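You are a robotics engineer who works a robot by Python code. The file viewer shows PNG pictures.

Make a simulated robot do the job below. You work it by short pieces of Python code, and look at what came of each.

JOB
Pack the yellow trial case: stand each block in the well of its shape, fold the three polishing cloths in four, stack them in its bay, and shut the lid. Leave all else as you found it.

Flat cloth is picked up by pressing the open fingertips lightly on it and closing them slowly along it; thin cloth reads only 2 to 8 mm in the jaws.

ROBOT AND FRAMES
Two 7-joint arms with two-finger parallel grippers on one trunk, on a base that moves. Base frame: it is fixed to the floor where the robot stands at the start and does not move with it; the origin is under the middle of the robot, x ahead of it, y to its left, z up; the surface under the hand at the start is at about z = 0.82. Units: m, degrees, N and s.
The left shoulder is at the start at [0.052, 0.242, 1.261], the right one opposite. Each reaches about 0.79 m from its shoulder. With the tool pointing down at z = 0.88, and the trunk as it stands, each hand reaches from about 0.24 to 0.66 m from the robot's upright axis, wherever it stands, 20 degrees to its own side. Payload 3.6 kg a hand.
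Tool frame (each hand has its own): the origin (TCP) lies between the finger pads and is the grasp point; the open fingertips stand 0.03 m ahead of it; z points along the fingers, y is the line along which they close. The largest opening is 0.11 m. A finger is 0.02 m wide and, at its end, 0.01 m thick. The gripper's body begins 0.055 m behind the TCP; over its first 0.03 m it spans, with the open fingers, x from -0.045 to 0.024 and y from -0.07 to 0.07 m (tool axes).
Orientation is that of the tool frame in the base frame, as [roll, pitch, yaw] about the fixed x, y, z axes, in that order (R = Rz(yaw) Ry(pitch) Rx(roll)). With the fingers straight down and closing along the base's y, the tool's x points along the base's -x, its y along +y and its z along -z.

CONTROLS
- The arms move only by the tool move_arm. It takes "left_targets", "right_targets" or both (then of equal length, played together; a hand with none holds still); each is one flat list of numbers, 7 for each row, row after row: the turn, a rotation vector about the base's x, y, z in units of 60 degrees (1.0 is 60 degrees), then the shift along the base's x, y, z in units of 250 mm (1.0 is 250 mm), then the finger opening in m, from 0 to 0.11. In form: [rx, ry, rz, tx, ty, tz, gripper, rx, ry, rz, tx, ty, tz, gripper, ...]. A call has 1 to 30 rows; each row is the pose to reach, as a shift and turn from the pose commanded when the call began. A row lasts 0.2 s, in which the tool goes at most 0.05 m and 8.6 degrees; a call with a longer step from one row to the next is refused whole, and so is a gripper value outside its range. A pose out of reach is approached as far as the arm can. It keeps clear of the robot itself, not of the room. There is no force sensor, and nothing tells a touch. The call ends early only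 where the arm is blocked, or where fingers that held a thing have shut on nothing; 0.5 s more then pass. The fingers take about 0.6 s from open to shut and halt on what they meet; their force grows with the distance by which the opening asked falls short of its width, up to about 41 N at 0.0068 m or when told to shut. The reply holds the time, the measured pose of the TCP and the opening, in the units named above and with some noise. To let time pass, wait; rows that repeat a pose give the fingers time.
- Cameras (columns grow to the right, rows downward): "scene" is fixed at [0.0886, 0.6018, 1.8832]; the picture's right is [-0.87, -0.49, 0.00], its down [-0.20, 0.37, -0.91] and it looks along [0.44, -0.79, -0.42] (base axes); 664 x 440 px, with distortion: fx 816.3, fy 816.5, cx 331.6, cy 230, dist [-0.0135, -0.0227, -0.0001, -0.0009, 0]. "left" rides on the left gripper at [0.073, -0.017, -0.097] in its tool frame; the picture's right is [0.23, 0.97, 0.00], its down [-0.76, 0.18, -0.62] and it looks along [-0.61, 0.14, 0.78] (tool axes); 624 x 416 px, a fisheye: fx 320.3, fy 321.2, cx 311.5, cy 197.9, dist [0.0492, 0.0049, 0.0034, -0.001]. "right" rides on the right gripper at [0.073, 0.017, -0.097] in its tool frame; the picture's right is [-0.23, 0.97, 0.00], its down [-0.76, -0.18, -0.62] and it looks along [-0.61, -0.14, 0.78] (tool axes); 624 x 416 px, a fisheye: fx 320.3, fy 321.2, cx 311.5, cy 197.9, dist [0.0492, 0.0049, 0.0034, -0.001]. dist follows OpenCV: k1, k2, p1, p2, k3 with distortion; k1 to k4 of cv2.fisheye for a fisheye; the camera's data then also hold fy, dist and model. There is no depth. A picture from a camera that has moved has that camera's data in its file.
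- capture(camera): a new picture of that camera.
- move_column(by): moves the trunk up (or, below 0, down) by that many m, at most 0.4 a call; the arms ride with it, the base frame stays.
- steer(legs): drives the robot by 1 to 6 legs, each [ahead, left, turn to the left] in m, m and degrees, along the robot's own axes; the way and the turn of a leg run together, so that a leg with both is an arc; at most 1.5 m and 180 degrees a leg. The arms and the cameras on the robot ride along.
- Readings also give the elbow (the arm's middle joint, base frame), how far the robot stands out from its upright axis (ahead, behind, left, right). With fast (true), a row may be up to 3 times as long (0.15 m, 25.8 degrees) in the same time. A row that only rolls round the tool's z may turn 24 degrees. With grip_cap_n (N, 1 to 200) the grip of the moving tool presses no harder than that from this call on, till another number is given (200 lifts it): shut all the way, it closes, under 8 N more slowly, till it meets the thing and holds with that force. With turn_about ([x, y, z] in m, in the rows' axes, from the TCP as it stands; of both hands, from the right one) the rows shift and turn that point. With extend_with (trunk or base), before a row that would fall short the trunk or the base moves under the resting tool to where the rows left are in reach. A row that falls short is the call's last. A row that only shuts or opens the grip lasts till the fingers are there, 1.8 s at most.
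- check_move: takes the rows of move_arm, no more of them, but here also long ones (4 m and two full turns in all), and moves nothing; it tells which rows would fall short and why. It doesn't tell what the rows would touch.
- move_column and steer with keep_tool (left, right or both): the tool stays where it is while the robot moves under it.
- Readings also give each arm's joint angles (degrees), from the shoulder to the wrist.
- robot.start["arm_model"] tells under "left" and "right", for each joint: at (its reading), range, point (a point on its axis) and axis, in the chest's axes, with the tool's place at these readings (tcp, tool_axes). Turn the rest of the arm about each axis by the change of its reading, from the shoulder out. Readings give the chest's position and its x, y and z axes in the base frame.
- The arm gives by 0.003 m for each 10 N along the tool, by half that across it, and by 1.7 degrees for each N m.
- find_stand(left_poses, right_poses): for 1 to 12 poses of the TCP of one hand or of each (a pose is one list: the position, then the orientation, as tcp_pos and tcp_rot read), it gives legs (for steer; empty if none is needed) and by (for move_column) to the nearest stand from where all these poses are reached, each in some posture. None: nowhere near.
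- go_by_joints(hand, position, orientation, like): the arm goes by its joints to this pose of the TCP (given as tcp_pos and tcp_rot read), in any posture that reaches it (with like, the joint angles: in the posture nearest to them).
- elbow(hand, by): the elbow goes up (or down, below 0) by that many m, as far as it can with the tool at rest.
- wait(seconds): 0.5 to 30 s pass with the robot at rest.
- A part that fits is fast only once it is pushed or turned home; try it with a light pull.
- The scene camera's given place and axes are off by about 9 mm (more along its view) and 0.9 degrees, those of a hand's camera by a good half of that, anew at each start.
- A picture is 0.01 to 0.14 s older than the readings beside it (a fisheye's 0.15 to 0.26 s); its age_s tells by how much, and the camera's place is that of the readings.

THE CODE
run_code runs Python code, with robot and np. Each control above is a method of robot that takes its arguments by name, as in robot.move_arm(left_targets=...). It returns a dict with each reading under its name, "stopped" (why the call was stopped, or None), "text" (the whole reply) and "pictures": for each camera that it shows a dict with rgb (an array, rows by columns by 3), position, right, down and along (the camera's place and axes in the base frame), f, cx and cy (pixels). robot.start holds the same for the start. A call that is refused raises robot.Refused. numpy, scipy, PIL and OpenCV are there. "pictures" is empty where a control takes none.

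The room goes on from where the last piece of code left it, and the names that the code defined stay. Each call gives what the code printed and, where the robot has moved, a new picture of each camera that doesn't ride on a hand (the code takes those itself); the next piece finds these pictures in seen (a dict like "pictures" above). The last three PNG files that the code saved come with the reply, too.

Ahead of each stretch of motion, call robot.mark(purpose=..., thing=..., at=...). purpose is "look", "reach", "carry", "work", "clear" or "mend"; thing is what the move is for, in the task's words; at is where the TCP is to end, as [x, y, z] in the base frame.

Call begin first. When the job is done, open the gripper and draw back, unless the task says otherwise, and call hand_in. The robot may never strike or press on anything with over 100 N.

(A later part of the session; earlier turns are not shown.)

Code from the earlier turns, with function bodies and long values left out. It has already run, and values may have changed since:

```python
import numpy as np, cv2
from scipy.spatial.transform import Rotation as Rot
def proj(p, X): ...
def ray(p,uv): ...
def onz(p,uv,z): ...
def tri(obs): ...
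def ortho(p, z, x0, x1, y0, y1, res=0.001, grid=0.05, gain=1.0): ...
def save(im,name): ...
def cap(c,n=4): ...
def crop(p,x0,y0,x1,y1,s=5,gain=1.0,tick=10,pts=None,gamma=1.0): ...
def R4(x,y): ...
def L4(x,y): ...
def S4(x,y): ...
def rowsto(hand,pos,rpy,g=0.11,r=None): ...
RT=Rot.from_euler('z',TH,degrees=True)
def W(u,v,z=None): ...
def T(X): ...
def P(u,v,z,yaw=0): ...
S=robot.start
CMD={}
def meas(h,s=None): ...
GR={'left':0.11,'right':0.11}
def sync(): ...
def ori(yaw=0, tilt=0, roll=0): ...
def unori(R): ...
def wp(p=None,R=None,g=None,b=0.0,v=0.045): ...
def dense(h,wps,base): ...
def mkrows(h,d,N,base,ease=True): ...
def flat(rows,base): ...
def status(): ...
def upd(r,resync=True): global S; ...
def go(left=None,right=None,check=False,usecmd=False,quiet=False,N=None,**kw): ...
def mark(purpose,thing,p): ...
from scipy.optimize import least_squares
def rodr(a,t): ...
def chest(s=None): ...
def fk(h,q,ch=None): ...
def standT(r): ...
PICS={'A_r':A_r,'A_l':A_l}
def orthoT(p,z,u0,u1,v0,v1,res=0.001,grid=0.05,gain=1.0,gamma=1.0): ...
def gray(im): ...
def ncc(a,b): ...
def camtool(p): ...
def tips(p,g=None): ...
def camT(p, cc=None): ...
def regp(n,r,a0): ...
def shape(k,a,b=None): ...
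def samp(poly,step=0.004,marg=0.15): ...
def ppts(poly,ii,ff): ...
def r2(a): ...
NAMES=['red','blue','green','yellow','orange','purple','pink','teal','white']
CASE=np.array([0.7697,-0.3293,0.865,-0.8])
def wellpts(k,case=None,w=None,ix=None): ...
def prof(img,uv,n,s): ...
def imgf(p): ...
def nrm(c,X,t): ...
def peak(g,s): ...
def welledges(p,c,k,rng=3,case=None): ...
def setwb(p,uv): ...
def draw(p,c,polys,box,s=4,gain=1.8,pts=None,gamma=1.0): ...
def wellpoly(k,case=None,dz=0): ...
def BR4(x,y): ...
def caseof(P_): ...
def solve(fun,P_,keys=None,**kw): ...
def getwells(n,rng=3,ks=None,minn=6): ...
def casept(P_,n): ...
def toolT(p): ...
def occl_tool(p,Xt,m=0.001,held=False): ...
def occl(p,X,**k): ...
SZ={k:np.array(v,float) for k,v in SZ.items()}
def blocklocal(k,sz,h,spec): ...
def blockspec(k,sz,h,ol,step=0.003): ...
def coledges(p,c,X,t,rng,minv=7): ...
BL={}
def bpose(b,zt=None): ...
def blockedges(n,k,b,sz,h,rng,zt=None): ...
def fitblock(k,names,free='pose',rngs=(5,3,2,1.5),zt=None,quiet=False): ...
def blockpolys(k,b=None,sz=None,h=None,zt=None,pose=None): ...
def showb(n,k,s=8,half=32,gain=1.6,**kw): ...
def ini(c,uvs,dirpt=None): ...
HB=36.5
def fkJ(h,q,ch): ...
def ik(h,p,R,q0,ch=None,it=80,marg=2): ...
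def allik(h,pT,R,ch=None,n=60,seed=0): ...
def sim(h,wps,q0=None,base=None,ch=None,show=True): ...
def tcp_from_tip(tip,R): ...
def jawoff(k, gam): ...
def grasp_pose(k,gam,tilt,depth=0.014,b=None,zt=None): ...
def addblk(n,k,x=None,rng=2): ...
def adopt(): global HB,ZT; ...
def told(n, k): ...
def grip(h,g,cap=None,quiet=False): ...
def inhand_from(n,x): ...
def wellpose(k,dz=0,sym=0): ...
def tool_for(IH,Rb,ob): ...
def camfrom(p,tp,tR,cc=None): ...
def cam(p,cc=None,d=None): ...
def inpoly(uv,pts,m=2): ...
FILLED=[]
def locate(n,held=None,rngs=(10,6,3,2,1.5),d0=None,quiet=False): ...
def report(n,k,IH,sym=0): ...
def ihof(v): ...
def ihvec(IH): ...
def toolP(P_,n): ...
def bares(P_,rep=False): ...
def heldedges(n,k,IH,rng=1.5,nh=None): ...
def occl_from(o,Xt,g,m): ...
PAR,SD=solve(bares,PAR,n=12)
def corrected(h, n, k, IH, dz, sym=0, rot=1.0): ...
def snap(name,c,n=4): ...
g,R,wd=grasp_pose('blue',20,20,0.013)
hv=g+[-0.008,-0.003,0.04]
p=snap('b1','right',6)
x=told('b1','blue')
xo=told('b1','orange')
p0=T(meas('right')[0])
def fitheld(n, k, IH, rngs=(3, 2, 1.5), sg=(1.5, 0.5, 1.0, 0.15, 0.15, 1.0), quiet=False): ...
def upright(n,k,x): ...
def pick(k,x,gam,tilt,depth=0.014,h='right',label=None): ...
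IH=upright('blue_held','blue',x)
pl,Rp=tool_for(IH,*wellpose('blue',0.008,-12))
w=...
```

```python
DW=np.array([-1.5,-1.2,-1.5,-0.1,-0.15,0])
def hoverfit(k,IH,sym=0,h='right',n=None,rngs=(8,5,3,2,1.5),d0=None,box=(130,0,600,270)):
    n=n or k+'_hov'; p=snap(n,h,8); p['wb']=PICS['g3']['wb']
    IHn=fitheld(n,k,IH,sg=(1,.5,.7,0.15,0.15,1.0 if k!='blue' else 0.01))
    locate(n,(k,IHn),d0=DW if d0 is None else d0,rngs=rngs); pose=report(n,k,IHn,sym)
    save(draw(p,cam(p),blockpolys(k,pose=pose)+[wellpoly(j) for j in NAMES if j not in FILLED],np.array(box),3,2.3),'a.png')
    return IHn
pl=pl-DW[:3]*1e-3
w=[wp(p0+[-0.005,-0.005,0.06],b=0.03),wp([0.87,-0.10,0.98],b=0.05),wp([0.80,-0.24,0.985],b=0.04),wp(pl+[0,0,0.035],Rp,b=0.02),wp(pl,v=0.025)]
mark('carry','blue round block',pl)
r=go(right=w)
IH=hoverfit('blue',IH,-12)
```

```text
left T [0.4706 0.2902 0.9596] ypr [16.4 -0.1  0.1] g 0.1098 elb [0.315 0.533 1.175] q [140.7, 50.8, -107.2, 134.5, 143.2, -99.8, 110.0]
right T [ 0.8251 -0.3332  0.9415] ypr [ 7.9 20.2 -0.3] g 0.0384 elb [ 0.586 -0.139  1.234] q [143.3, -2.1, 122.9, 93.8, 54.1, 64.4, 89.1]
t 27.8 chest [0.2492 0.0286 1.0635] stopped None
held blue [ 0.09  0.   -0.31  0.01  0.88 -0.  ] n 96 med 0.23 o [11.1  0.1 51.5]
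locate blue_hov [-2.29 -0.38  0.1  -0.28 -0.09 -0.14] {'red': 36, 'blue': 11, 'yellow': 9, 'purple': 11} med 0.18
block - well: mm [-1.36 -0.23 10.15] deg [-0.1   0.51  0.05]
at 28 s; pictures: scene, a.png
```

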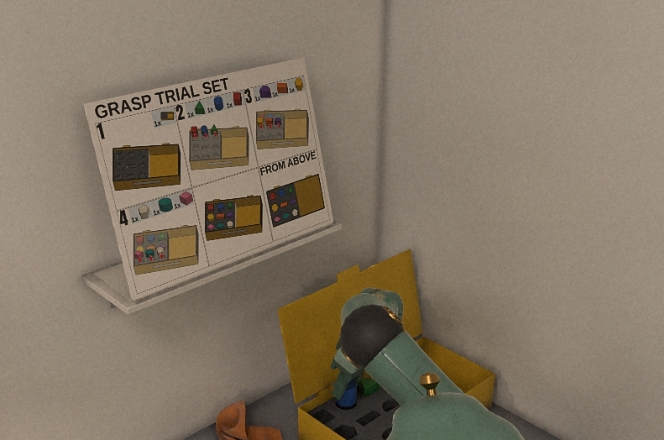

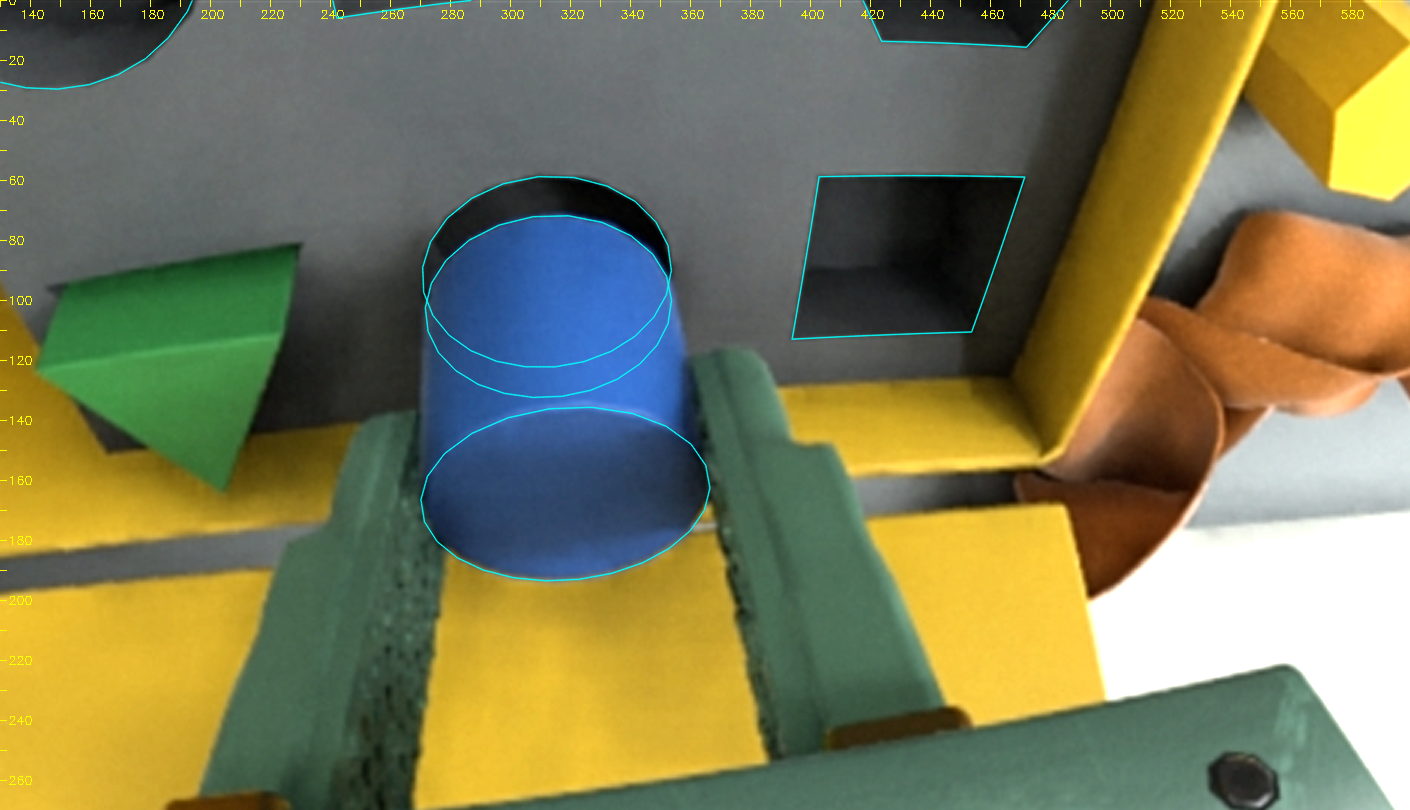

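```python
def fit_sz(n,k,IH):
    p=PICS[n]; c=camT(p); spec,e_,n_=heldedges(n,k,IH,2)
    def f(y):
        X=IH[0].apply(blocklocal(k,SZ[k]*(1+y[3]/100),HB+y[4],spec)[0])+IH[1]+y[:3]*1e-3
        return np.r_[((proj(c,X)-e_)*n_).sum(1),y[3]*100,y[:3]*0.05]
    r=least_squares(f,np.zeros(5),loss='soft_l1',f_scale=0.5); print(n,np.round(r.x,2),'med',np.median(np.abs(r.fun)).round(2))
    for kind in (0,1,2): print('  kind',kind,np.round(r.fun[:len(e_)][spec[0]==kind],1))
IHu=upright('blue_held','blue',x)
fit_sz('blue_held','blue',IHu); fit_sz('blue_hov','blue',IHu)
fit_sz('g3','green',ihof(PAR['ih_green']))
ps=snap('blue_hovs','scene',8)
pose=report('blue_hov','blue',IH,-12)
save(draw(ps,cam(ps),blockpolys('blue',pose=pose)+[wellpoly(k) for k in NAMES],np.array([315,360,385,430]),12,2.0),'c.png')
```

```text
held blue [-0.38 -0.3  -0.52  0.02  0.05 -0.  ] n 95 med 0.3 o [10.6 -0.  51.9]
blue_held [-0.36 -0.15  1.86 -0.    1.06] med 0.29
  kind 0 [-0.2 -0.4 -0.   0.1  0.3  0.2  0.4  0.5  0.4  0.2 -0.   0.4  0.2 -0.1  0.1  0.1  0.4  0.2 -0.1 -0.5  0.1  0.1  0.3  0.3  0.4  0.6  0.3  0.5  0.7  0.4  0.6
  0.3  0.7  1.   0.5 -1.7 -1.3 -0.6 -1.2 -0.5 -0.4  0.  -0.2  0.2  0.6 -0.1 -0.   0.1  0.6  0.4  0.1  0.3  0.7  0.6  0.  -1.4 -1.  -0.7 -0.4]
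  kind 1 [-0.4 -0.3 -0.8 -0.7 -0.5 -0.1  0.1 -0.3 -0.3  0.  -0.1  0.  -0.1  0.   0.1  0.1 -0.   0.   0.4  0.1  0.2  0.1  0.2  0.5  0.3 -0.2  0.1]
  kind 2 [ 1.3  1.1  0.8  0.5 -0.3  0.1  0.3 -1.3 -1.1]
blue_hov [-0.23 -0.11  1.97 -0.    1.28] med 0.32
  kind 0 [ 0.3  0.2  0.3  0.1 -0.   0.2  0.3  0.2  0.3  0.1 -0.   0.1  0.1 -0.1 -0.5  0.2  0.3  0.2  0.2  0.1  0.   0.  -1.  -0.5 -0.8  0.1  0.4  0.6  0.3  0.3  0.8
  0.5  0.6  0.4  0.4  1.   0.6  0.5  0.9 -1.  -1.  -0.8 -0.3  0.5  0.6 -0.2 -0.6 -0.8  0.5  0.4  0.2  0.2  0.5  0.4  0.2  0.3  0.2  0.3  0.4]
  kind 1 [-0.6 -0.7 -0.9 -0.6 -0.5 -0.2 -0.  -0.4 -0.4  0.  -0.1  0.1 -0.2  0.2  0.5  0.4  0.1  0.3  0.2  0.1  0.2  0.   0.1  0.3  0.2 -0.3 -0.1]
  kind 2 [ 1.6  1.5  0.2 -0.8  0.4 -0.7 -1.  -1.2 -1.1 -1.1]
g3 [-0.05 -0.02  0.34 -0.    0.24] med 0.1
  kind 0 [-0.2 -0.3 -0.1 -0.4 -0.7 -0.  -0.   0.1  0.   0.2 -0.1  0.3  0.1 -0.1  0.1 -0.   0.1  0.2  0.3  0.3  0.3 -0.1 -0.   0.2 -0.  -0.2 -0.2 -0.  -0.   0.1  0.3
  0.1 -0.   0.1  0.3  0.6  0.2 -0.2 -0.  -0.  -0.2 -0.8  0.1 -0.3  0.3 -0.8  0.8  0.  -0.1  0.1  0.  -0.1 -0.2]
  kind 1 [ 0.   0.3 -0.   0.1 -0.1 -0.  -0.  -0.1  0.1 -0.1  0.1 -0.1  0.1 -0.1  0.  -0.  -0.1  0.  -0.1  0.  -0.1]
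  kind 2 [-0.   0.   0.1 -0.4  0.5  0.7 -0.2 -0.3  0.1 -0. ]
block - well: mm [-1.36 -0.23 10.15] deg [-0.1   0.51  0.05]
at 28 s; pictures: c.png
```

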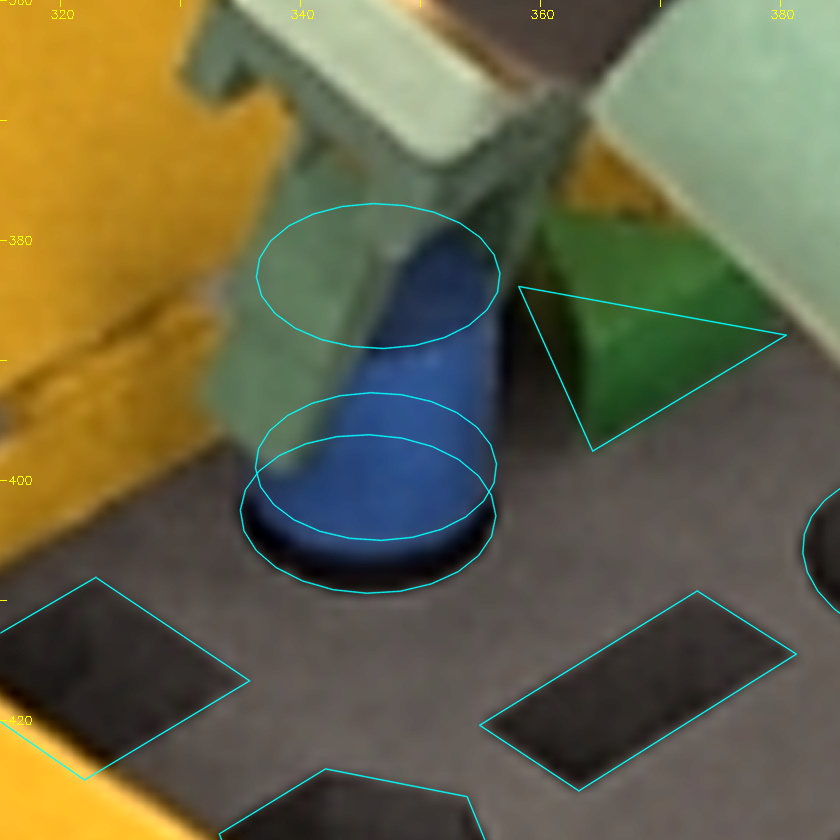

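```python
HUE={'red':[200,50,40],'blue':[40,75,150],'green':[40,100,40],'yellow':[200,150,20],'orange':[200,90,30],'purple':[90,50,130],'pink':[210,110,140],'teal':[30,120,115],'white':[200,190,170]}
def sceneedges(ps,k,pose,rng,tool=None,g=None):
    c=cam(ps); R,o=pose; spec=blockspec(k,SZ[k],HB,R.inv().apply(c['position']-o),0.003); X,t=blocklocal(k,SZ[k],HB,spec); Xw=R.apply(X)+o
    ok,e_,n_=coledges(ps,c,Xw,R.apply(t),rng,6)
    cen=proj(c,o+R.apply([0,0,HB*5e-4])); sg=np.sign(((cen-e_)*n_).sum(1))[:,None]
    col=prof(imgf(ps),e_,n_*sg,np.array([1.5]))[:,0]; ref=np.array(HUE[k],float)
    ok&=np.linalg.norm(col/col.sum(1,keepdims=True)-ref/ref.sum(),axis=1)<0.13
    if tool is not None:
        tp,tR=tool; ok&=~occl_from(tR.inv().apply(c['position']-tp),tR.inv().apply(Xw-tp),g,0.003)
    return X[ok],e_[ok],n_[ok]
def joint(n,ns,k,IH,sym=0,show=True,dyaw=1.0):
    p=PICS[n]; ps=PICS[ns]; cT=camT(p); E=p['E']; cs=cam(ps)
    Xw=np.concatenate([wellpts(j,ix=v[0])[0] for j,v in E.items()]); ew=np.concatenate([v[1] for v in E.values()]); nw=np.concatenate([v[2] for v in E.values()])
    y=np.r_[p['d'],0,0,0,0]; tp0,tR0=p['toolT']
    def ih(y): return IH[0]*Rot.from_euler('z',y[9],degrees=True),IH[1]+y[6:9]*1e-3
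    def tool(y): return tp0+y[:3]*1e-3,Rot.from_rotvec(np.radians(y[3:6]))*tR0
    for rng in (2.5,1.5,1.2):
        Rb,ob=ih(y); tp,tR=tool(y)
        spec,eb,nb=heldedges(n,k,(Rb,ob),2); Xb=blocklocal(k,SZ[k],HB,spec)[0]
        Xs,es,ns_=sceneedges(ps,k,(tR*Rb,tp+tR.apply(ob)),rng,(tp,tR),p['g'])
        def f(y):
            Rb,ob=ih(y); tp,tR=tool(y)
            r=[((proj(cam(p,None,y[:6]),Xw)-ew)*nw).sum(1),((proj(cT,Rb.apply(Xb)+ob)-eb)*nb).sum(1)*0.5,0.5*(y[:6]-DW)/[3,3,3,.2,.2,.3],y[6:]*[0.3,0.5,0.3,0.5/dyaw]]
            if len(Xs): r.append(((proj(cs,tR.apply(Rb.apply(Xs)+ob)+tp)-es)*ns_).sum(1)*1.5)
            return np.concatenate(r)
        r=least_squares(f,y,loss='soft_l1',f_scale=0.5); y=r.x
    p['d']=y[:6]; print('joint d',np.round(y[:6],2),'ih change',np.round(y[6:],2),'scene pts',len(Xs))
    pose=report(n,k,ih(y),sym)
    if show:
        m=proj(cs,pose[1]); save(draw(ps,cs,blockpolys(k,pose=pose)+[wellpoly(j) for j in NAMES if j not in FILLED],np.round(np.r_[m-[30,36],m+[30,20]]),10,2.0,pts=es),'c.png')
    return ih(y)
IHj=joint('blue_hov','blue_hovs','blue',IHu,-12,dyaw=0.01)
```

```text
joint d [-2.05 -0.27 -0.32 -0.23 -0.15 -0.07] ih change [0.04 0.07 0.21 0.  ] scene pts 29
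block - well: mm [-0.38 -0.09  9.25] deg [-0.26 -0.42  0.13]
at 28 s; pictures: c.png
```

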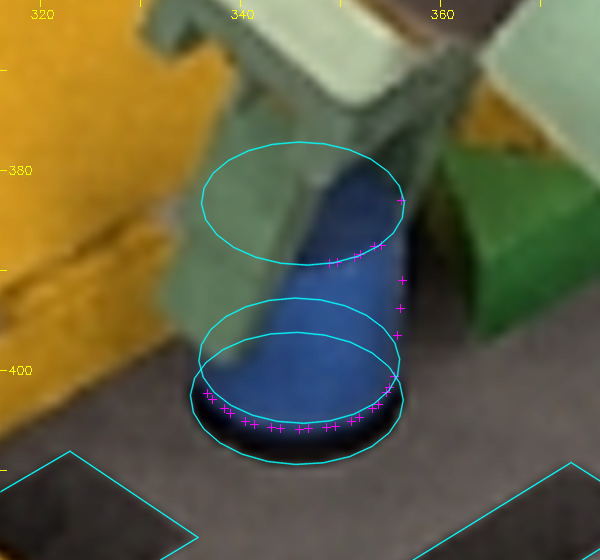

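```python
def insert(k,IH,n,sym=0,h='right',tol=1.0,label=None):
    q,Rq=corrected(h,n,k,IH,0.002,sym,0.7)
    r=go(**{h:[wp(q,Rq,v=0.005)]},usecmd=True,quiet=True)
    m=k+'_mouth'; p=snap(m,h,6); p['wb']=PICS['g3']['wb']
    locate(m,(k,IH),d0=PICS[n]['d'],rngs=(4,2,1.5)); Rb,ob=report(m,k,IH,sym)
    save(draw(p,cam(p),blockpolys(k,pose=(Rb,ob))+[wellpoly(j) for j in NAMES if j not in FILLED],np.array([200,20,440,230]),4,2.3),'a.png')
    if np.abs(ob-wellpose(k)[1])[:2].max()>tol*1e-3: print('not centred, waiting'); return False
    return seat(k,IH,m,sym,h,label)
def seat(k,IH,m,sym=0,h='right',label=None):
    q1,Rq=corrected(h,m,k,IH,0.0,sym,0.3); q2,_=corrected(h,m,k,IH,-0.018,sym,0.3)
    mark('carry',label or k+' block',q2)
    r=go(**{h:[wp(q1,Rq,v=0.003),wp(q2,v=0.006)]},usecmd=True,quiet=True); print('cmd',q2,'got',T(meas(h)[0]),'g',S[h+'_grip_width'],S['stopped'])
    p=snap(k+'_in',h,4); p['wb']=PICS['g3']['wb']
    locate(k+'_in',(k,IH),d0=PICS[m]['d'],rngs=(4,2,1.5)); pose=report(k+'_in',k,IH,sym)
    save(draw(p,cam(p),blockpolys(k,pose=pose)+[wellpoly(j) for j in NAMES if j not in FILLED],np.array([130,0,530,260]),3,2.3),'b.png')
    return True
IH=IHj
insert('blue',IH,'blue_hov',-12,label='blue round block')
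```

```text
locate blue_mouth [-1.83  0.62 -0.25 -0.52 -0.22 -0.16] {'red': 35, 'blue': 5, 'yellow': 11, 'orange': 9, 'purple': 12} med 0.19
block - well: mm [0.02 1.15 1.29] deg [-0.12 -0.12  0.01]
not centred, waiting
at 29 s; pictures: scene, a.png
```

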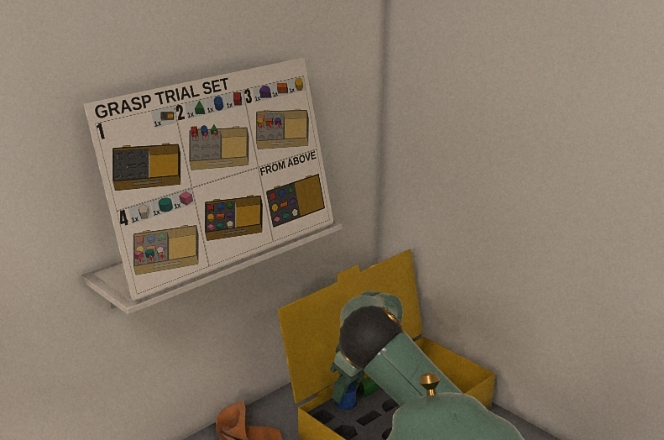

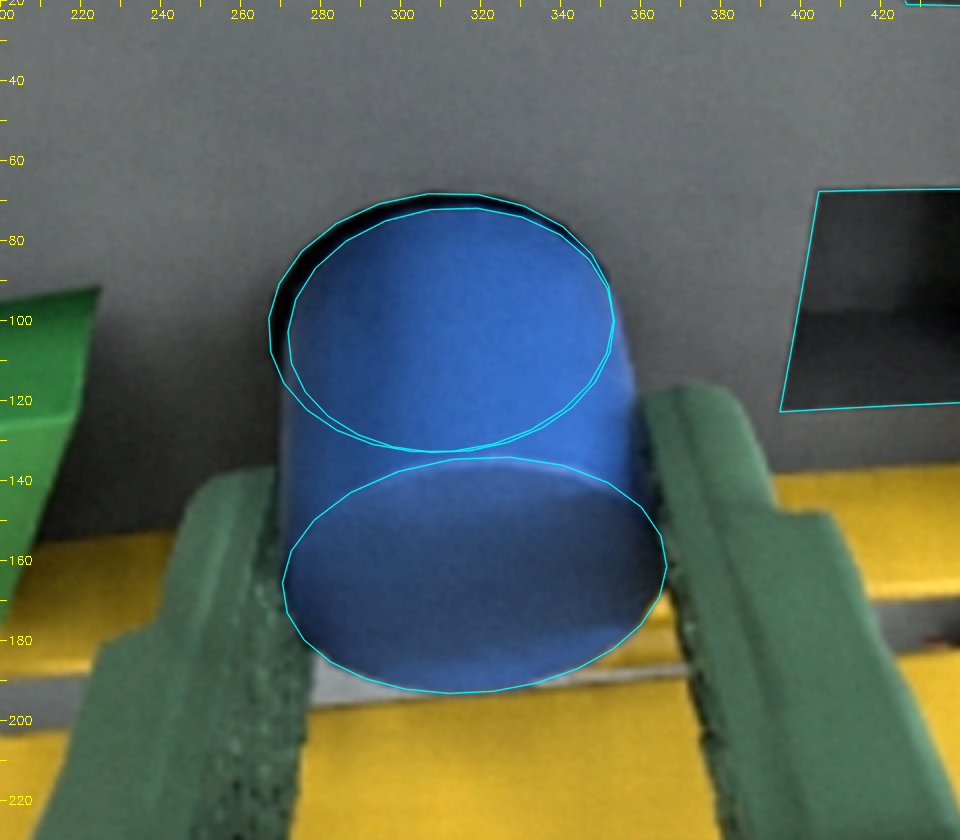

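```python
def seat(k,IH,m,sym=0,h='right',label=None):
    q1,Rq=corrected(h,m,k,IH,0.0007,sym,0.3); q2,_=corrected(h,m,k,IH,-0.018,sym,0.3)
    mark('carry',label or k+' block',q2)
    base=CMD[h]; zs=[0,0.0015,0.005,0.010,0.015,0.0187]
    rows=[(RT.apply(q1-[0,0,z]),Rq,0.0) for z in zs]
    r=robot.move_arm(**{h+'_targets':flat(rows,base)}); upd(r,False); CMD[h]=rows[-1][:2]
    if r['stopped']: print(r['text']); sync()
    print('cmd',q2,'got',T(meas(h)[0]),'g',S[h+'_grip_width'],S['stopped'])
    p=snap(k+'_in',h,4); p['wb']=PICS['g3']['wb']
    locate(k+'_in',(k,IH),d0=PICS[m]['d'],rngs=(4,2,1.5)); pose=report(k+'_in',k,IH,sym)
    save(draw(p,cam(p),blockpolys(k,pose=pose)+[wellpoly(j) for j in NAMES if j not in FILLED],np.array([130,0,530,260]),3,2.3),'b.png')
    return True
seat('blue',IH,'blue_mouth',-12,label='blue round block')
```

```text
cmd [ 0.826  -0.3336  0.9148] got [ 0.8258 -0.3341  0.9151] g 0.0384 None
locate blue_in [-2.77  0.17  1.79 -0.4  -0.26 -0.11] {'red': 32, 'yellow': 17, 'orange': 17, 'purple': 17} med 0.15
block - well: mm [ -0.67  -0.27 -15.07] deg [-0.   -0.16  0.05]
at 30 s; pictures: scene, b.png
```

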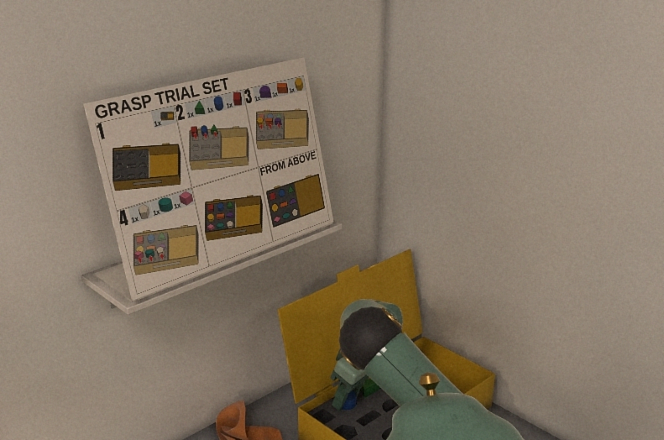

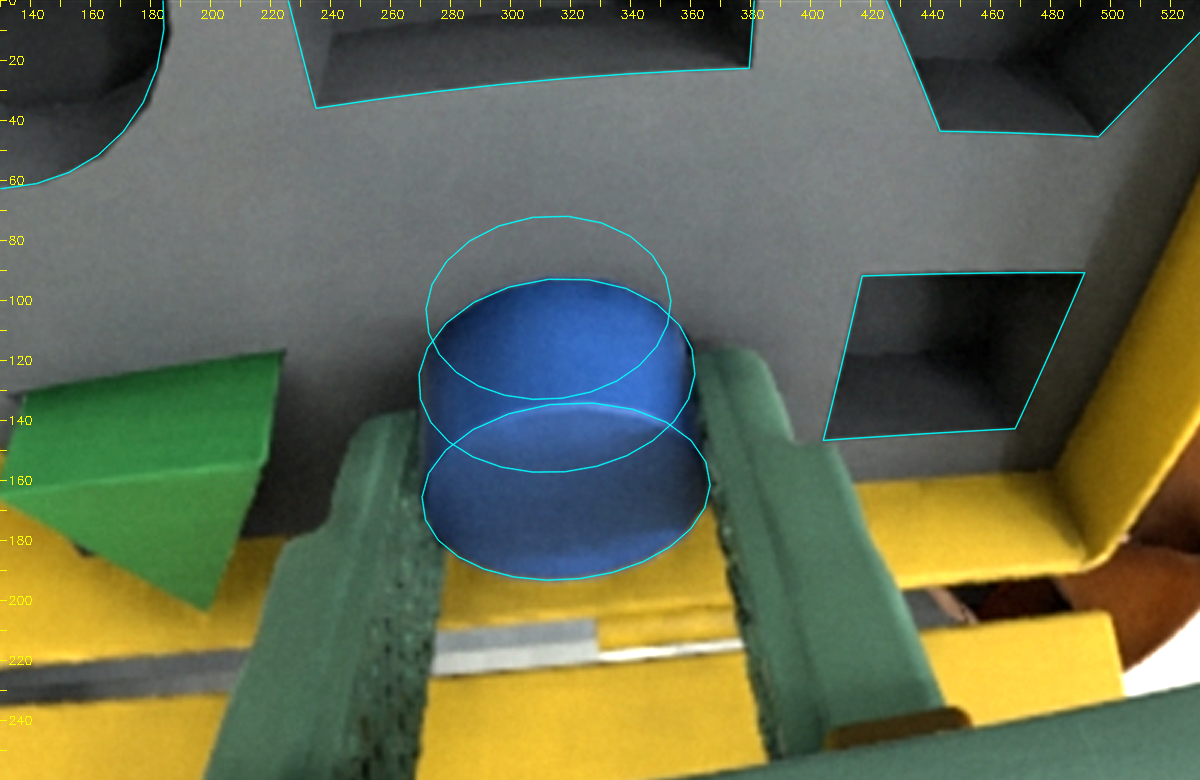

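```python
p1=PICS['blue_in']; p2=snap('blue_in2','right',4); p2['wb']=p1['wb']
print(p1['age_s'],p2['age_s'],p1['position'],p2['position'])
locate('blue_in2',('blue',IH),d0=p1['d'],rngs=(4,2,1.5)); pose=report('blue_in2','blue',IH,-12)
```

```text
0.22 0.22 [ 0.6011 -0.5193  0.9817] [ 0.6011 -0.5193  0.9817]
locate blue_in2 [-2.73  0.16  1.77 -0.37 -0.2  -0.1 ] {'red': 31, 'yellow': 17, 'orange': 17, 'purple': 17} med 0.17
block - well: mm [ -0.69  -0.25 -15.1 ] deg [ 0.03 -0.1   0.07]
at 30 s; pictures: none, as the robot has not moved
```

```python
_mk=mkrows; DWELL=[0]
def go(left=None,right=None,check=False,usecmd=False,quiet=False,N=None,dwell=0,**kw):
    hs={h:w for h,w in (('left',left),('right',right)) if w}
    base={h:(CMD[h] if usecmd else meas(h)) for h in hs}
    D={h:dense(h,w,base[h]) for h,w in hs.items()}
    cm=max(d[0][-1] for d in D.values())
    if N is None: N=int(np.ceil(cm+1.3)) if cm>2.0 else max(1,int(np.ceil(cm-1e-3)))
    rows={h:mkrows(h,D[h],N,base[h]) for h in hs}
    if check:
        ix=np.unique(np.linspace(0,N-1,min(N,30)).round().astype(int))
        r=robot.check_move(**{h+'_targets':flat([rows[h][i] for i in ix],base[h]) for h in hs}); print(N,'rows:',r['text']); return 'every row is in reach' in r['text'] and 'short' not in r['text']
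    for h in hs: rows[h]+=[rows[h][-1]]*dwell
    N+=dwell
    nch=int(np.ceil(N/30)); ed=np.linspace(0,N,nch+1).round().astype(int)
    for a,b in zip(ed[:-1],ed[1:]):
        r=robot.move_arm(**{h+'_targets':flat(rows[h][a:b],base[h]) for h in hs},**kw)
        upd(r,False)
        for h in hs: base[h]=rows[h][b-1][:2]; CMD[h]=base[h]; GR[h]=rows[h][b-1][2]
        off=max(np.linalg.norm(meas(h)[0]-CMD[h][0]) for h in hs)
        if r['stopped'] or off>0.012:
            print('STOPPED/SHORT',round(off,4),r['text']); sync(); break
    if not quiet: status()
    return r
def release(k,wd,label=None,h='right'):
    p0=T(CMD[h][0]); mark('clear',label or k+' block',p0+[0,0,0.04]); grip(h,wd,quiet=True); FILLED.append(k); return p0
p0=release('blue',0.046,'blue round block')
mark('reach','red square block',[0.72,-0.25,0.97])
r=go(right=[wp(p0+[-0.003,0,0.05],b=0.02,v=0.03),wp([0.72,-0.25,0.975],ori(16,12),0.052)],usecmd=True,quiet=True)
upd(robot.move_column(by=0.1,keep_tool='right')); status()
g,R,wd=grasp_pose('red',0,12); hv=g+[0,0,0.04]
w=[wp(hv+[0.03,-0.01,0.04],R,0.052,b=0.04),wp(hv,v=0.03)]
pl,Rp=grasp_pose('red',0,12,b=np.r_[wellpose('red')[1][:2]*1e3,CASE[3]],zt=CASE[2])[:2]
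go(right=w+[wp(g),wp(g+[0.015,0,0.1]),wp(pl+[0,0,0.05],Rp),wp(pl-[0,0,0.018])],check=True); sim('right',w+[wp(g)])
```

```text
left T [0.4709 0.29   1.0592] ypr [16.4  0.2  0.4] g 0.1098 elb [0.29  0.512 1.285] q [135.5, 47.5, -112.2, 126.7, 141.2, -97.2, 102.6]
right T [ 0.7196 -0.2504  0.9741] ypr [16.2 12.4  0.1] g 0.0524 elb [ 0.527 -0.084  1.33 ] q [137.1, -14.2, 134.0, 111.4, 61.2, 56.5, 82.6]
t 34.6 chest [0.2114 0.0177 1.1626] stopped None
15 rows: every row is in reach
sim err 0.0055 q [128. -21. 145. 136. 103.  55.  47.] elbow [ 0.533 -0.041  1.279] min v -0.072
at 35 s; pictures: scene
```

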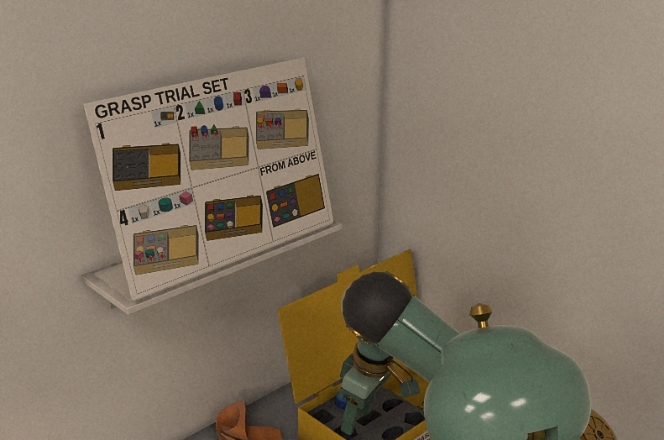

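```python
mark('reach','red square block',hv)
r=go(right=w,dwell=1)
p=snap('r1','right',6); x=told('r1','red')
save(draw(p,cam(p),blockpolys('red',x[:3],zt=x[6]*1e-3),np.array([0,0,624,300]),2,1.6),'a.png')
if np.abs(x[:2]-BL['red'][:2]).max()<6 and abs(x[6]-820)<4:
    IH=pick('red',x,0,12,0.014,label='red square block'); status()
```

```text
left T [0.4704 0.2898 1.0597] ypr [16.4  0.3  0.4] g 0.1098 elb [0.29  0.512 1.286] q [135.5, 47.5, -112.1, 126.8, 141.3, -97.2, 102.7]
right T [ 0.5925 -0.2083  0.9132] ypr [16.2 12.1 -0.1] g 0.0524 elb [ 0.506 -0.046  1.326] q [138.4, -21.5, 146.6, 139.3, 97.2, 48.8, 53.3]
t 36.5 chest [0.2111 0.0178 1.1628] stopped None
red [ 600.5 -205.8   16.2   33.6   -0.    37.7  819.6] n [65] med 0.06
right opening 0.0331 None
expected width 0.0336
held red [ 0.28 -0.82  0.55  0.   -0.    0.04] n 89 med 0.13 o [ 6.3 -0.2 54. ]
left T [0.4704 0.2895 1.0596] ypr [16.4  0.3  0.4] g 0.1098 elb [0.29  0.512 1.286] q [135.3, 47.4, -112.2, 126.8, 141.1, -97.1, 102.7]
right T [ 0.5961 -0.2079  0.8732] ypr [16.  11.6  0.2] g 0.0331 elb [ 0.529 -0.038  1.283] q [128.8, -21.7, 146.4, 135.6, 104.1, 52.3, 49.0]
t 38.7 chest [0.2107 0.0174 1.1639] stopped None
at 39 s; pictures: scene, a.png, held.png
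```

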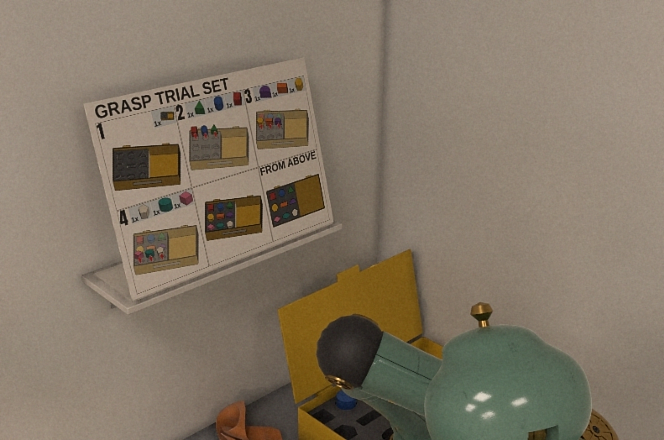

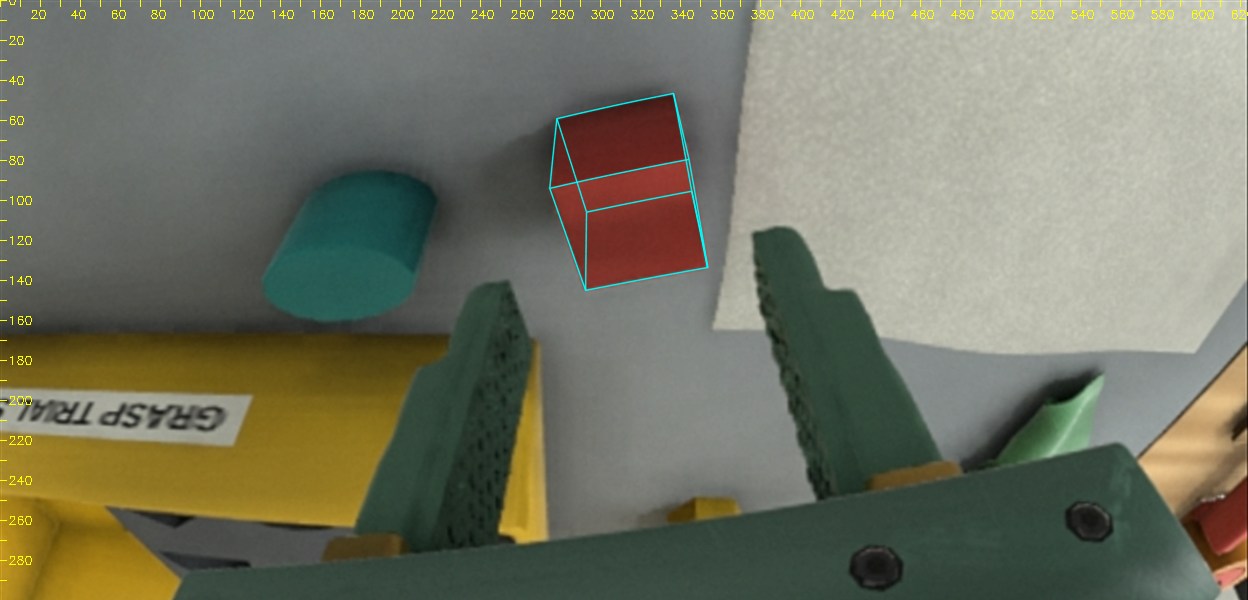

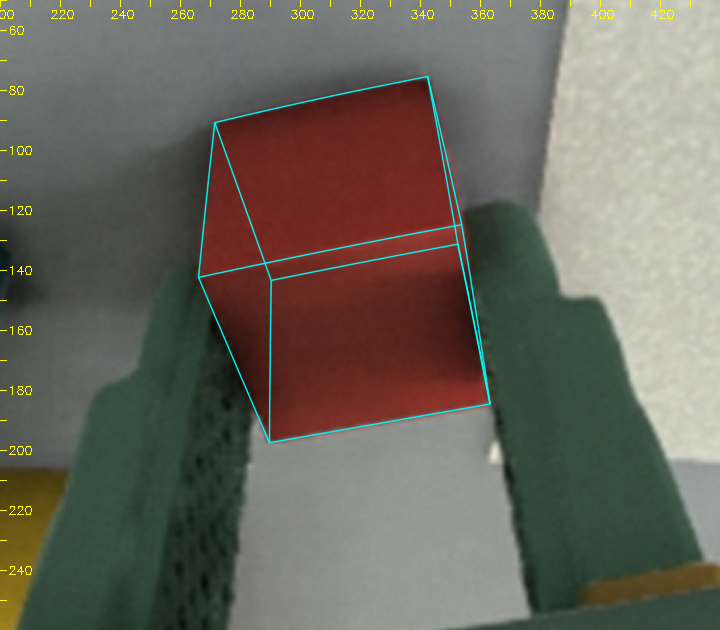

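```python
DW=np.array([-2.2,-0.5,-0.3,-0.25,-0.15,-0.1])
def carry(k,IH,vias,sym=0,h='right',label=None,dz=0.008,check=True):
    pl,Rp=tool_for(IH,*wellpose(k,dz,sym)); pl=pl-DW[:3]*1e-3
    w=vias(T(meas(h)[0]),pl,Rp)+[wp(pl+[0,0,0.035],Rp,b=0.02),wp(pl,v=0.025)]
    print('to',pl,unori(Rp))
    if check and not go(**{h:w},check=True): sim(h,w); return None
    mark('carry',label or k+' block',pl)
    r=go(**{h:w},dwell=1)
    IHn=hoverfit(k,IH,sym,h); snap(k+'_hovs','scene',6)
    return joint(k+'_hov',k+'_hovs',k,IH,sym)
IH0=IH
IH=carry('red',IH0,lambda p0,pl,Rp:[wp(p0+[0.022,-0.005,0.105],b=0.03),wp([0.74,-0.26,0.98],b=0.04)],label='red square block')
```

```text
to [ 0.8297 -0.2702  0.9418] [-0.6942 11.5998  0.1976]
10 rows: every row is in reach
left T [0.471  0.2899 1.0599] ypr [16.4 -0.1  0.1] g 0.1098 elb [0.29  0.512 1.285] q [135.5, 47.6, -112.0, 126.4, 141.8, -97.3, 102.3]
right T [ 0.8297 -0.2696  0.9413] ypr [-0.3 11.7 -0.2] g 0.0331 elb [ 0.58  -0.112  1.25 ] q [119.8, -7.0, 127.3, 79.6, 53.5, 62.9, 115.7]
t 41.1 chest [0.2114 0.0174 1.1624] stopped None
held red [-0.24  0.05 -0.07  0.01  0.74 -0.68] n 95 med 0.22 o [ 6.5 -0.2 53.9]
locate red_hov [-1.17 -0.33  1.94 -0.15  0.01 -0.03] {'red': 11, 'yellow': 12, 'orange': 26, 'purple': 29} med 0.15
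block - well: mm [0.94 0.28 9.86] deg [-0.52  0.65 -0.39]
joint d [-0.65 -0.17 -0.09 -0.95 -0.13 -0.32] ih change [-0.05  0.04  0.08 -0.7 ] scene pts 40
block - well: mm [ 1.84 -0.37  7.68] deg [-1.34 -0.23 -0.7 ]
at 41 s; pictures: scene, a.png, c.png
```

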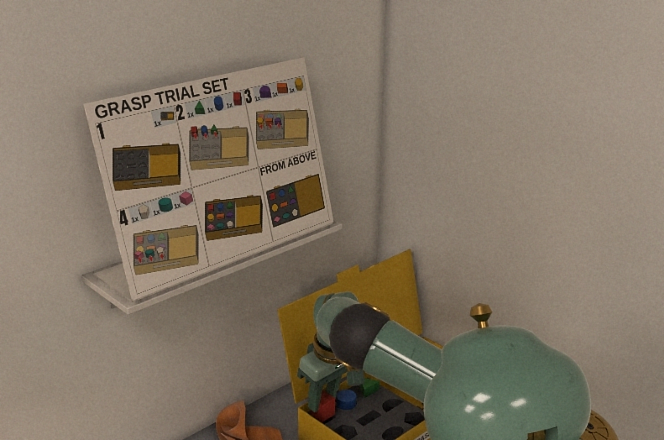

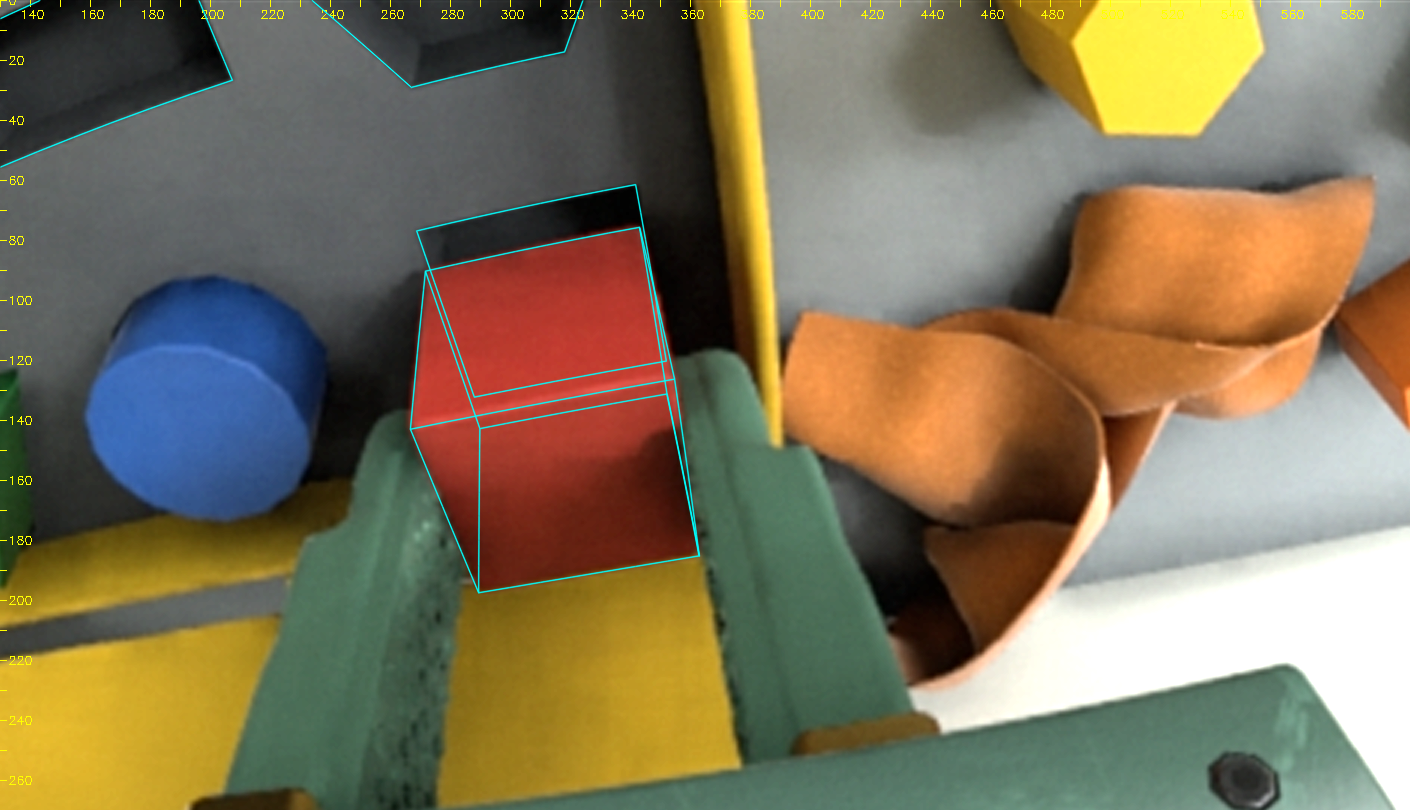

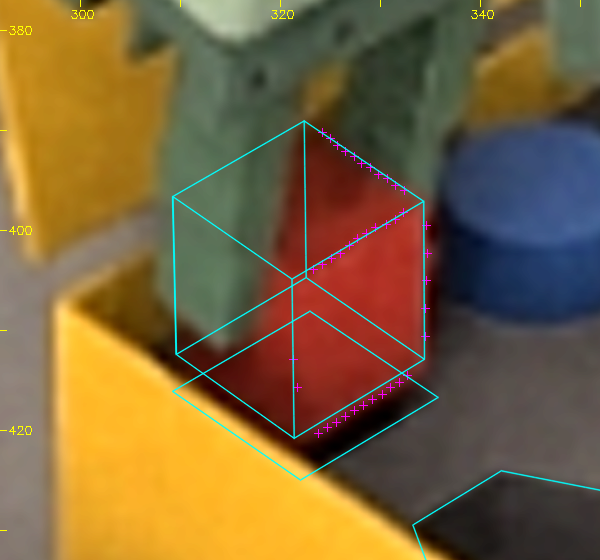

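```python
import inspect
def joint(n,ns,k,IH,sym=0,show=True,dyaw=1.0,ws=0.5):
    p=PICS[n]; ps=PICS[ns]; cT=camT(p); E=p['E']; cs=cam(ps)
    if k=='blue': dyaw=0.01
    Xw=np.concatenate([wellpts(j,ix=v[0])[0] for j,v in E.items()]); ew=np.concatenate([v[1] for v in E.values()]); nw=np.concatenate([v[2] for v in E.values()])
    y=np.r_[p['d'],0,0,0,0]; tp0,tR0=p['toolT']
    def ih(y): return IH[0]*Rot.from_euler('z',y[9],degrees=True),IH[1]+y[6:9]*1e-3
    def tool(y): return tp0+y[:3]*1e-3,Rot.from_rotvec(np.radians(y[3:6]))*tR0
    for rng in (2.5,1.5,1.2):
        Rb,ob=ih(y); tp,tR=tool(y)
        spec,eb,nb=heldedges(n,k,(Rb,ob),2); Xb=blocklocal(k,SZ[k],HB,spec)[0]
        Xs,es,ns_=sceneedges(ps,k,(tR*Rb,tp+tR.apply(ob)),rng,(tp,tR),p['g'])
        wb=np.where(spec[0]==1,0.9,0.4)
        def f(y):
            Rb,ob=ih(y); tp,tR=tool(y)
            r=[((proj(cam(p,None,y[:6]),Xw)-ew)*nw).sum(1),((proj(cT,Rb.apply(Xb)+ob)-eb)*nb).sum(1)*wb,0.5*(y[:6]-DW)/[3,3,3,.25,.25,.3],y[6:]*[0.3,0.5,0.5,0.5/dyaw]]
            if len(Xs): r.append(((proj(cs,tR.apply(Rb.apply(Xs)+ob)+tp)-es)*ns_).sum(1)*ws)
            return np.concatenate(r)
        r=least_squares(f,y,loss='soft_l1',f_scale=0.5); y=r.x
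    p['d']=y[:6]; print('joint d',np.round(y[:6],2),'ih change',np.round(y[6:],2),'scene pts',len(Xs))
    pose=report(n,k,ih(y),sym)
    if show:
        m=proj(cs,pose[1]); save(draw(ps,cs,blockpolys(k,pose=pose)+[wellpoly(j) for j in NAMES if j not in FILLED],np.round(np.r_[m-[30,36],m+[30,20]]),8,2.0,pts=es),'c.png')
    return ih(y)
joint('red_hov','red_hovs','red',IH0,ws=0.0,show=False)
IH=joint('red_hov','red_hovs','red',IH0,show=False)
def insert(k,IH,n,sym=0,h='right',tol=1.3,label=None):
    q,Rq=corrected(h,n,k,IH,0.0025,sym,0.5)
    r=go(**{h:[wp(q,Rq,v=0.005)]},usecmd=True,quiet=True,dwell=1)
    m=k+'_mouth'; p=snap(m,h,6); p['wb']=PICS['g3']['wb']
    locate(m,(k,IH),d0=PICS[n]['d'],rngs=(4,2,1.5)); snap(m+'s','scene',6); IH=joint(m,m+'s',k,IH,sym,show=False); Rb,ob=report(m,k,IH,sym)
    save(draw(p,cam(p),blockpolys(k,pose=(Rb,ob))+[wellpoly(j) for j in NAMES if j not in FILLED],np.array([200,20,440,230]),4,2.3),'a.png')
    if np.abs(ob-wellpose(k)[1])[:2].max()>tol*1e-3: print('not centred, waiting'); return IH
    seat(k,IH,m,sym,h,label); return IH
IH=insert('red',IH,'red_hov',label='red square block')
```

```text
joint d [-1.27 -0.28  1.77 -0.28 -0.17 -0.07] ih change [ 0.29  0.12 -0.58 -0.55] scene pts 31
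block - well: mm [ 0.8   0.26 10.1 ] deg [-0.67 -0.27 -0.3 ]
joint d [-1.16 -0.24  1.47 -0.4  -0.16 -0.11] ih change [ 0.22  0.11 -0.34 -0.48] scene pts 32
block - well: mm [1.02 0.18 9.58] deg [-0.79 -0.26 -0.28]
locate red_mouth [-1.46  0.11  0.1  -1.07  0.04 -0.19] {'yellow': 15, 'orange': 30, 'purple': 29} med 0.13
joint d [-1.55  0.09  0.32 -1.    0.03 -0.15] ih change [ 0.02  0.   -0.03 -0.08] scene pts 43
block - well: mm [-0.3  -0.02  1.34] deg [-0.61  0.02 -0.34]
block - well: mm [-0.3  -0.02  1.34] deg [-0.61  0.02 -0.34]
cmd [ 0.829  -0.2709  0.9154] got [ 0.8291 -0.2699  0.9154] g 0.0331 None
locate red_in [-1.15 -1.23  0.61 -0.62  0.14 -0.2 ] {'yellow': 17, 'orange': 36, 'purple': 24} med 0.15
block - well: mm [  0.18  -0.6  -17.18] deg [-0.32  0.04  0.1 ]
at 43 s; pictures: scene, a.png, b.png
```

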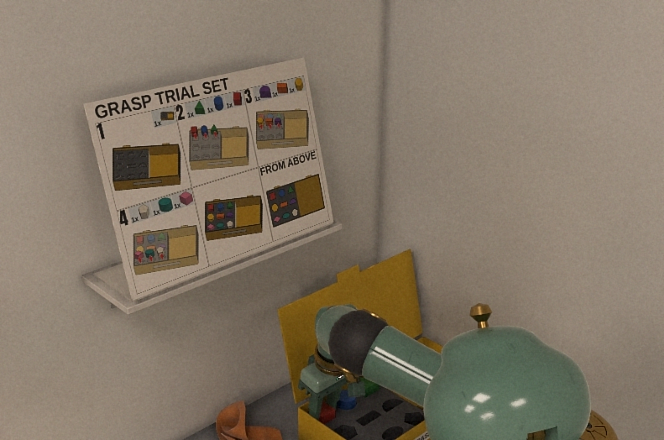

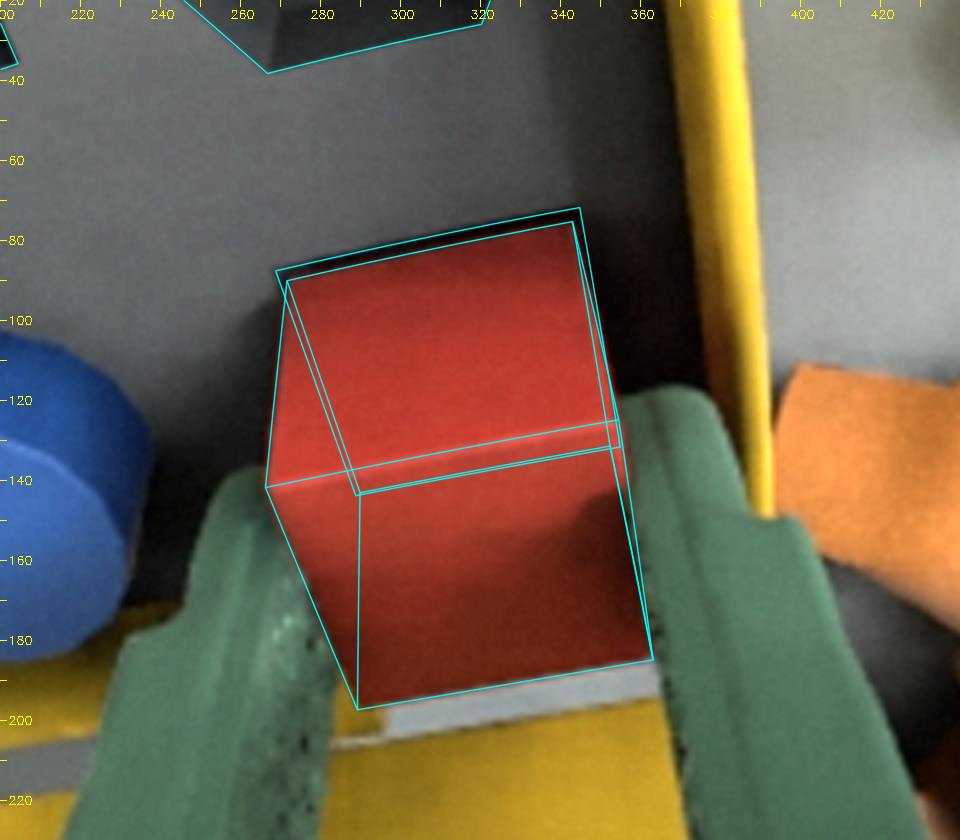

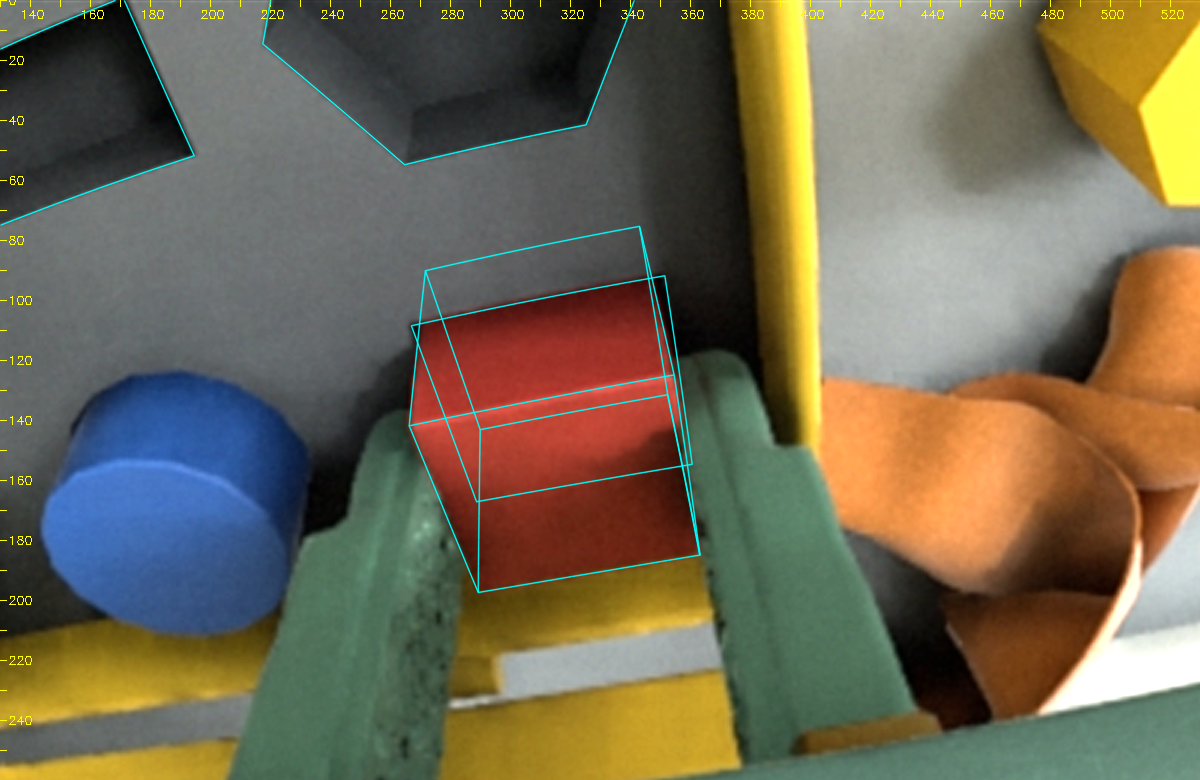

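```python
def orth(p,z,u0,u1,v0,v1,res=0.0005,grid=0.05,gain=1.5,gamma=1.0,polys=()):
    c=cam(p)
    if gamma!=1.0: c['rgb']=np.clip(255*(p['rgb']/255.*gain)**gamma,0,255).astype(np.uint8); gain=1.0
    im=ortho(c,z,u0,u1,v0,v1,res,grid,gain)
    for X in polys:
        X=np.asarray(X); uv=np.c_[(v1-X[:,1])/res,(u1-X[:,0])/res]
        cv2.polylines(im,[np.round(uv*16).astype(np.int32)],False,(0,255,255),1,cv2.LINE_AA,4)
    return im
def fingerpolys(g,R,op):
    tR=RT.inv()*R; out=[]
    for s in (1,-1):
        X=np.array([[-.01,s*op/2,.03],[.01,s*op/2,.03],[.01,s*(op/2+.011),.03],[-.01,s*(op/2+.011),.03],[-.01,s*op/2,.03]]); out.append(tR.apply(X)+g)
    return out
g,R,wd=grasp_pose('orange',0,20,0.013); gy,Ry,wy=grasp_pose('yellow',30,12)
pls=fingerpolys(g,R,0.06)+fingerpolys(gy,Ry,0.054)+blockpolys('orange')[:1]+blockpolys('yellow')[:1]
save(np.hstack([orth(PICS[n],0.843,0.74,1.03,-0.25,0.06,polys=pls) for n in ('b0','red_hov')]),'a.png')
p0=T(CMD['right'][0]); hv=g+[-0.006,-0.003,0.04]
w=[wp(p0+[-0.003,0,0.055],b=0.02,v=0.03),wp([0.83,-0.18,0.975],b=0.04),wp(hv+[-0.01,-0.01,0.035],R,0.06,b=0.03),wp(hv,v=0.03)]
go(right=w+[wp(g)],check=True); sim('right',w+[wp(g)])
```

```text
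12 rows: every row is in reach
sim err 0.0001 q [103. -15. 133.  44.  55.  58. 119.] elbow [ 0.576 -0.066  1.158] min v -0.113
at 43 s; pictures: scene, a.png
```

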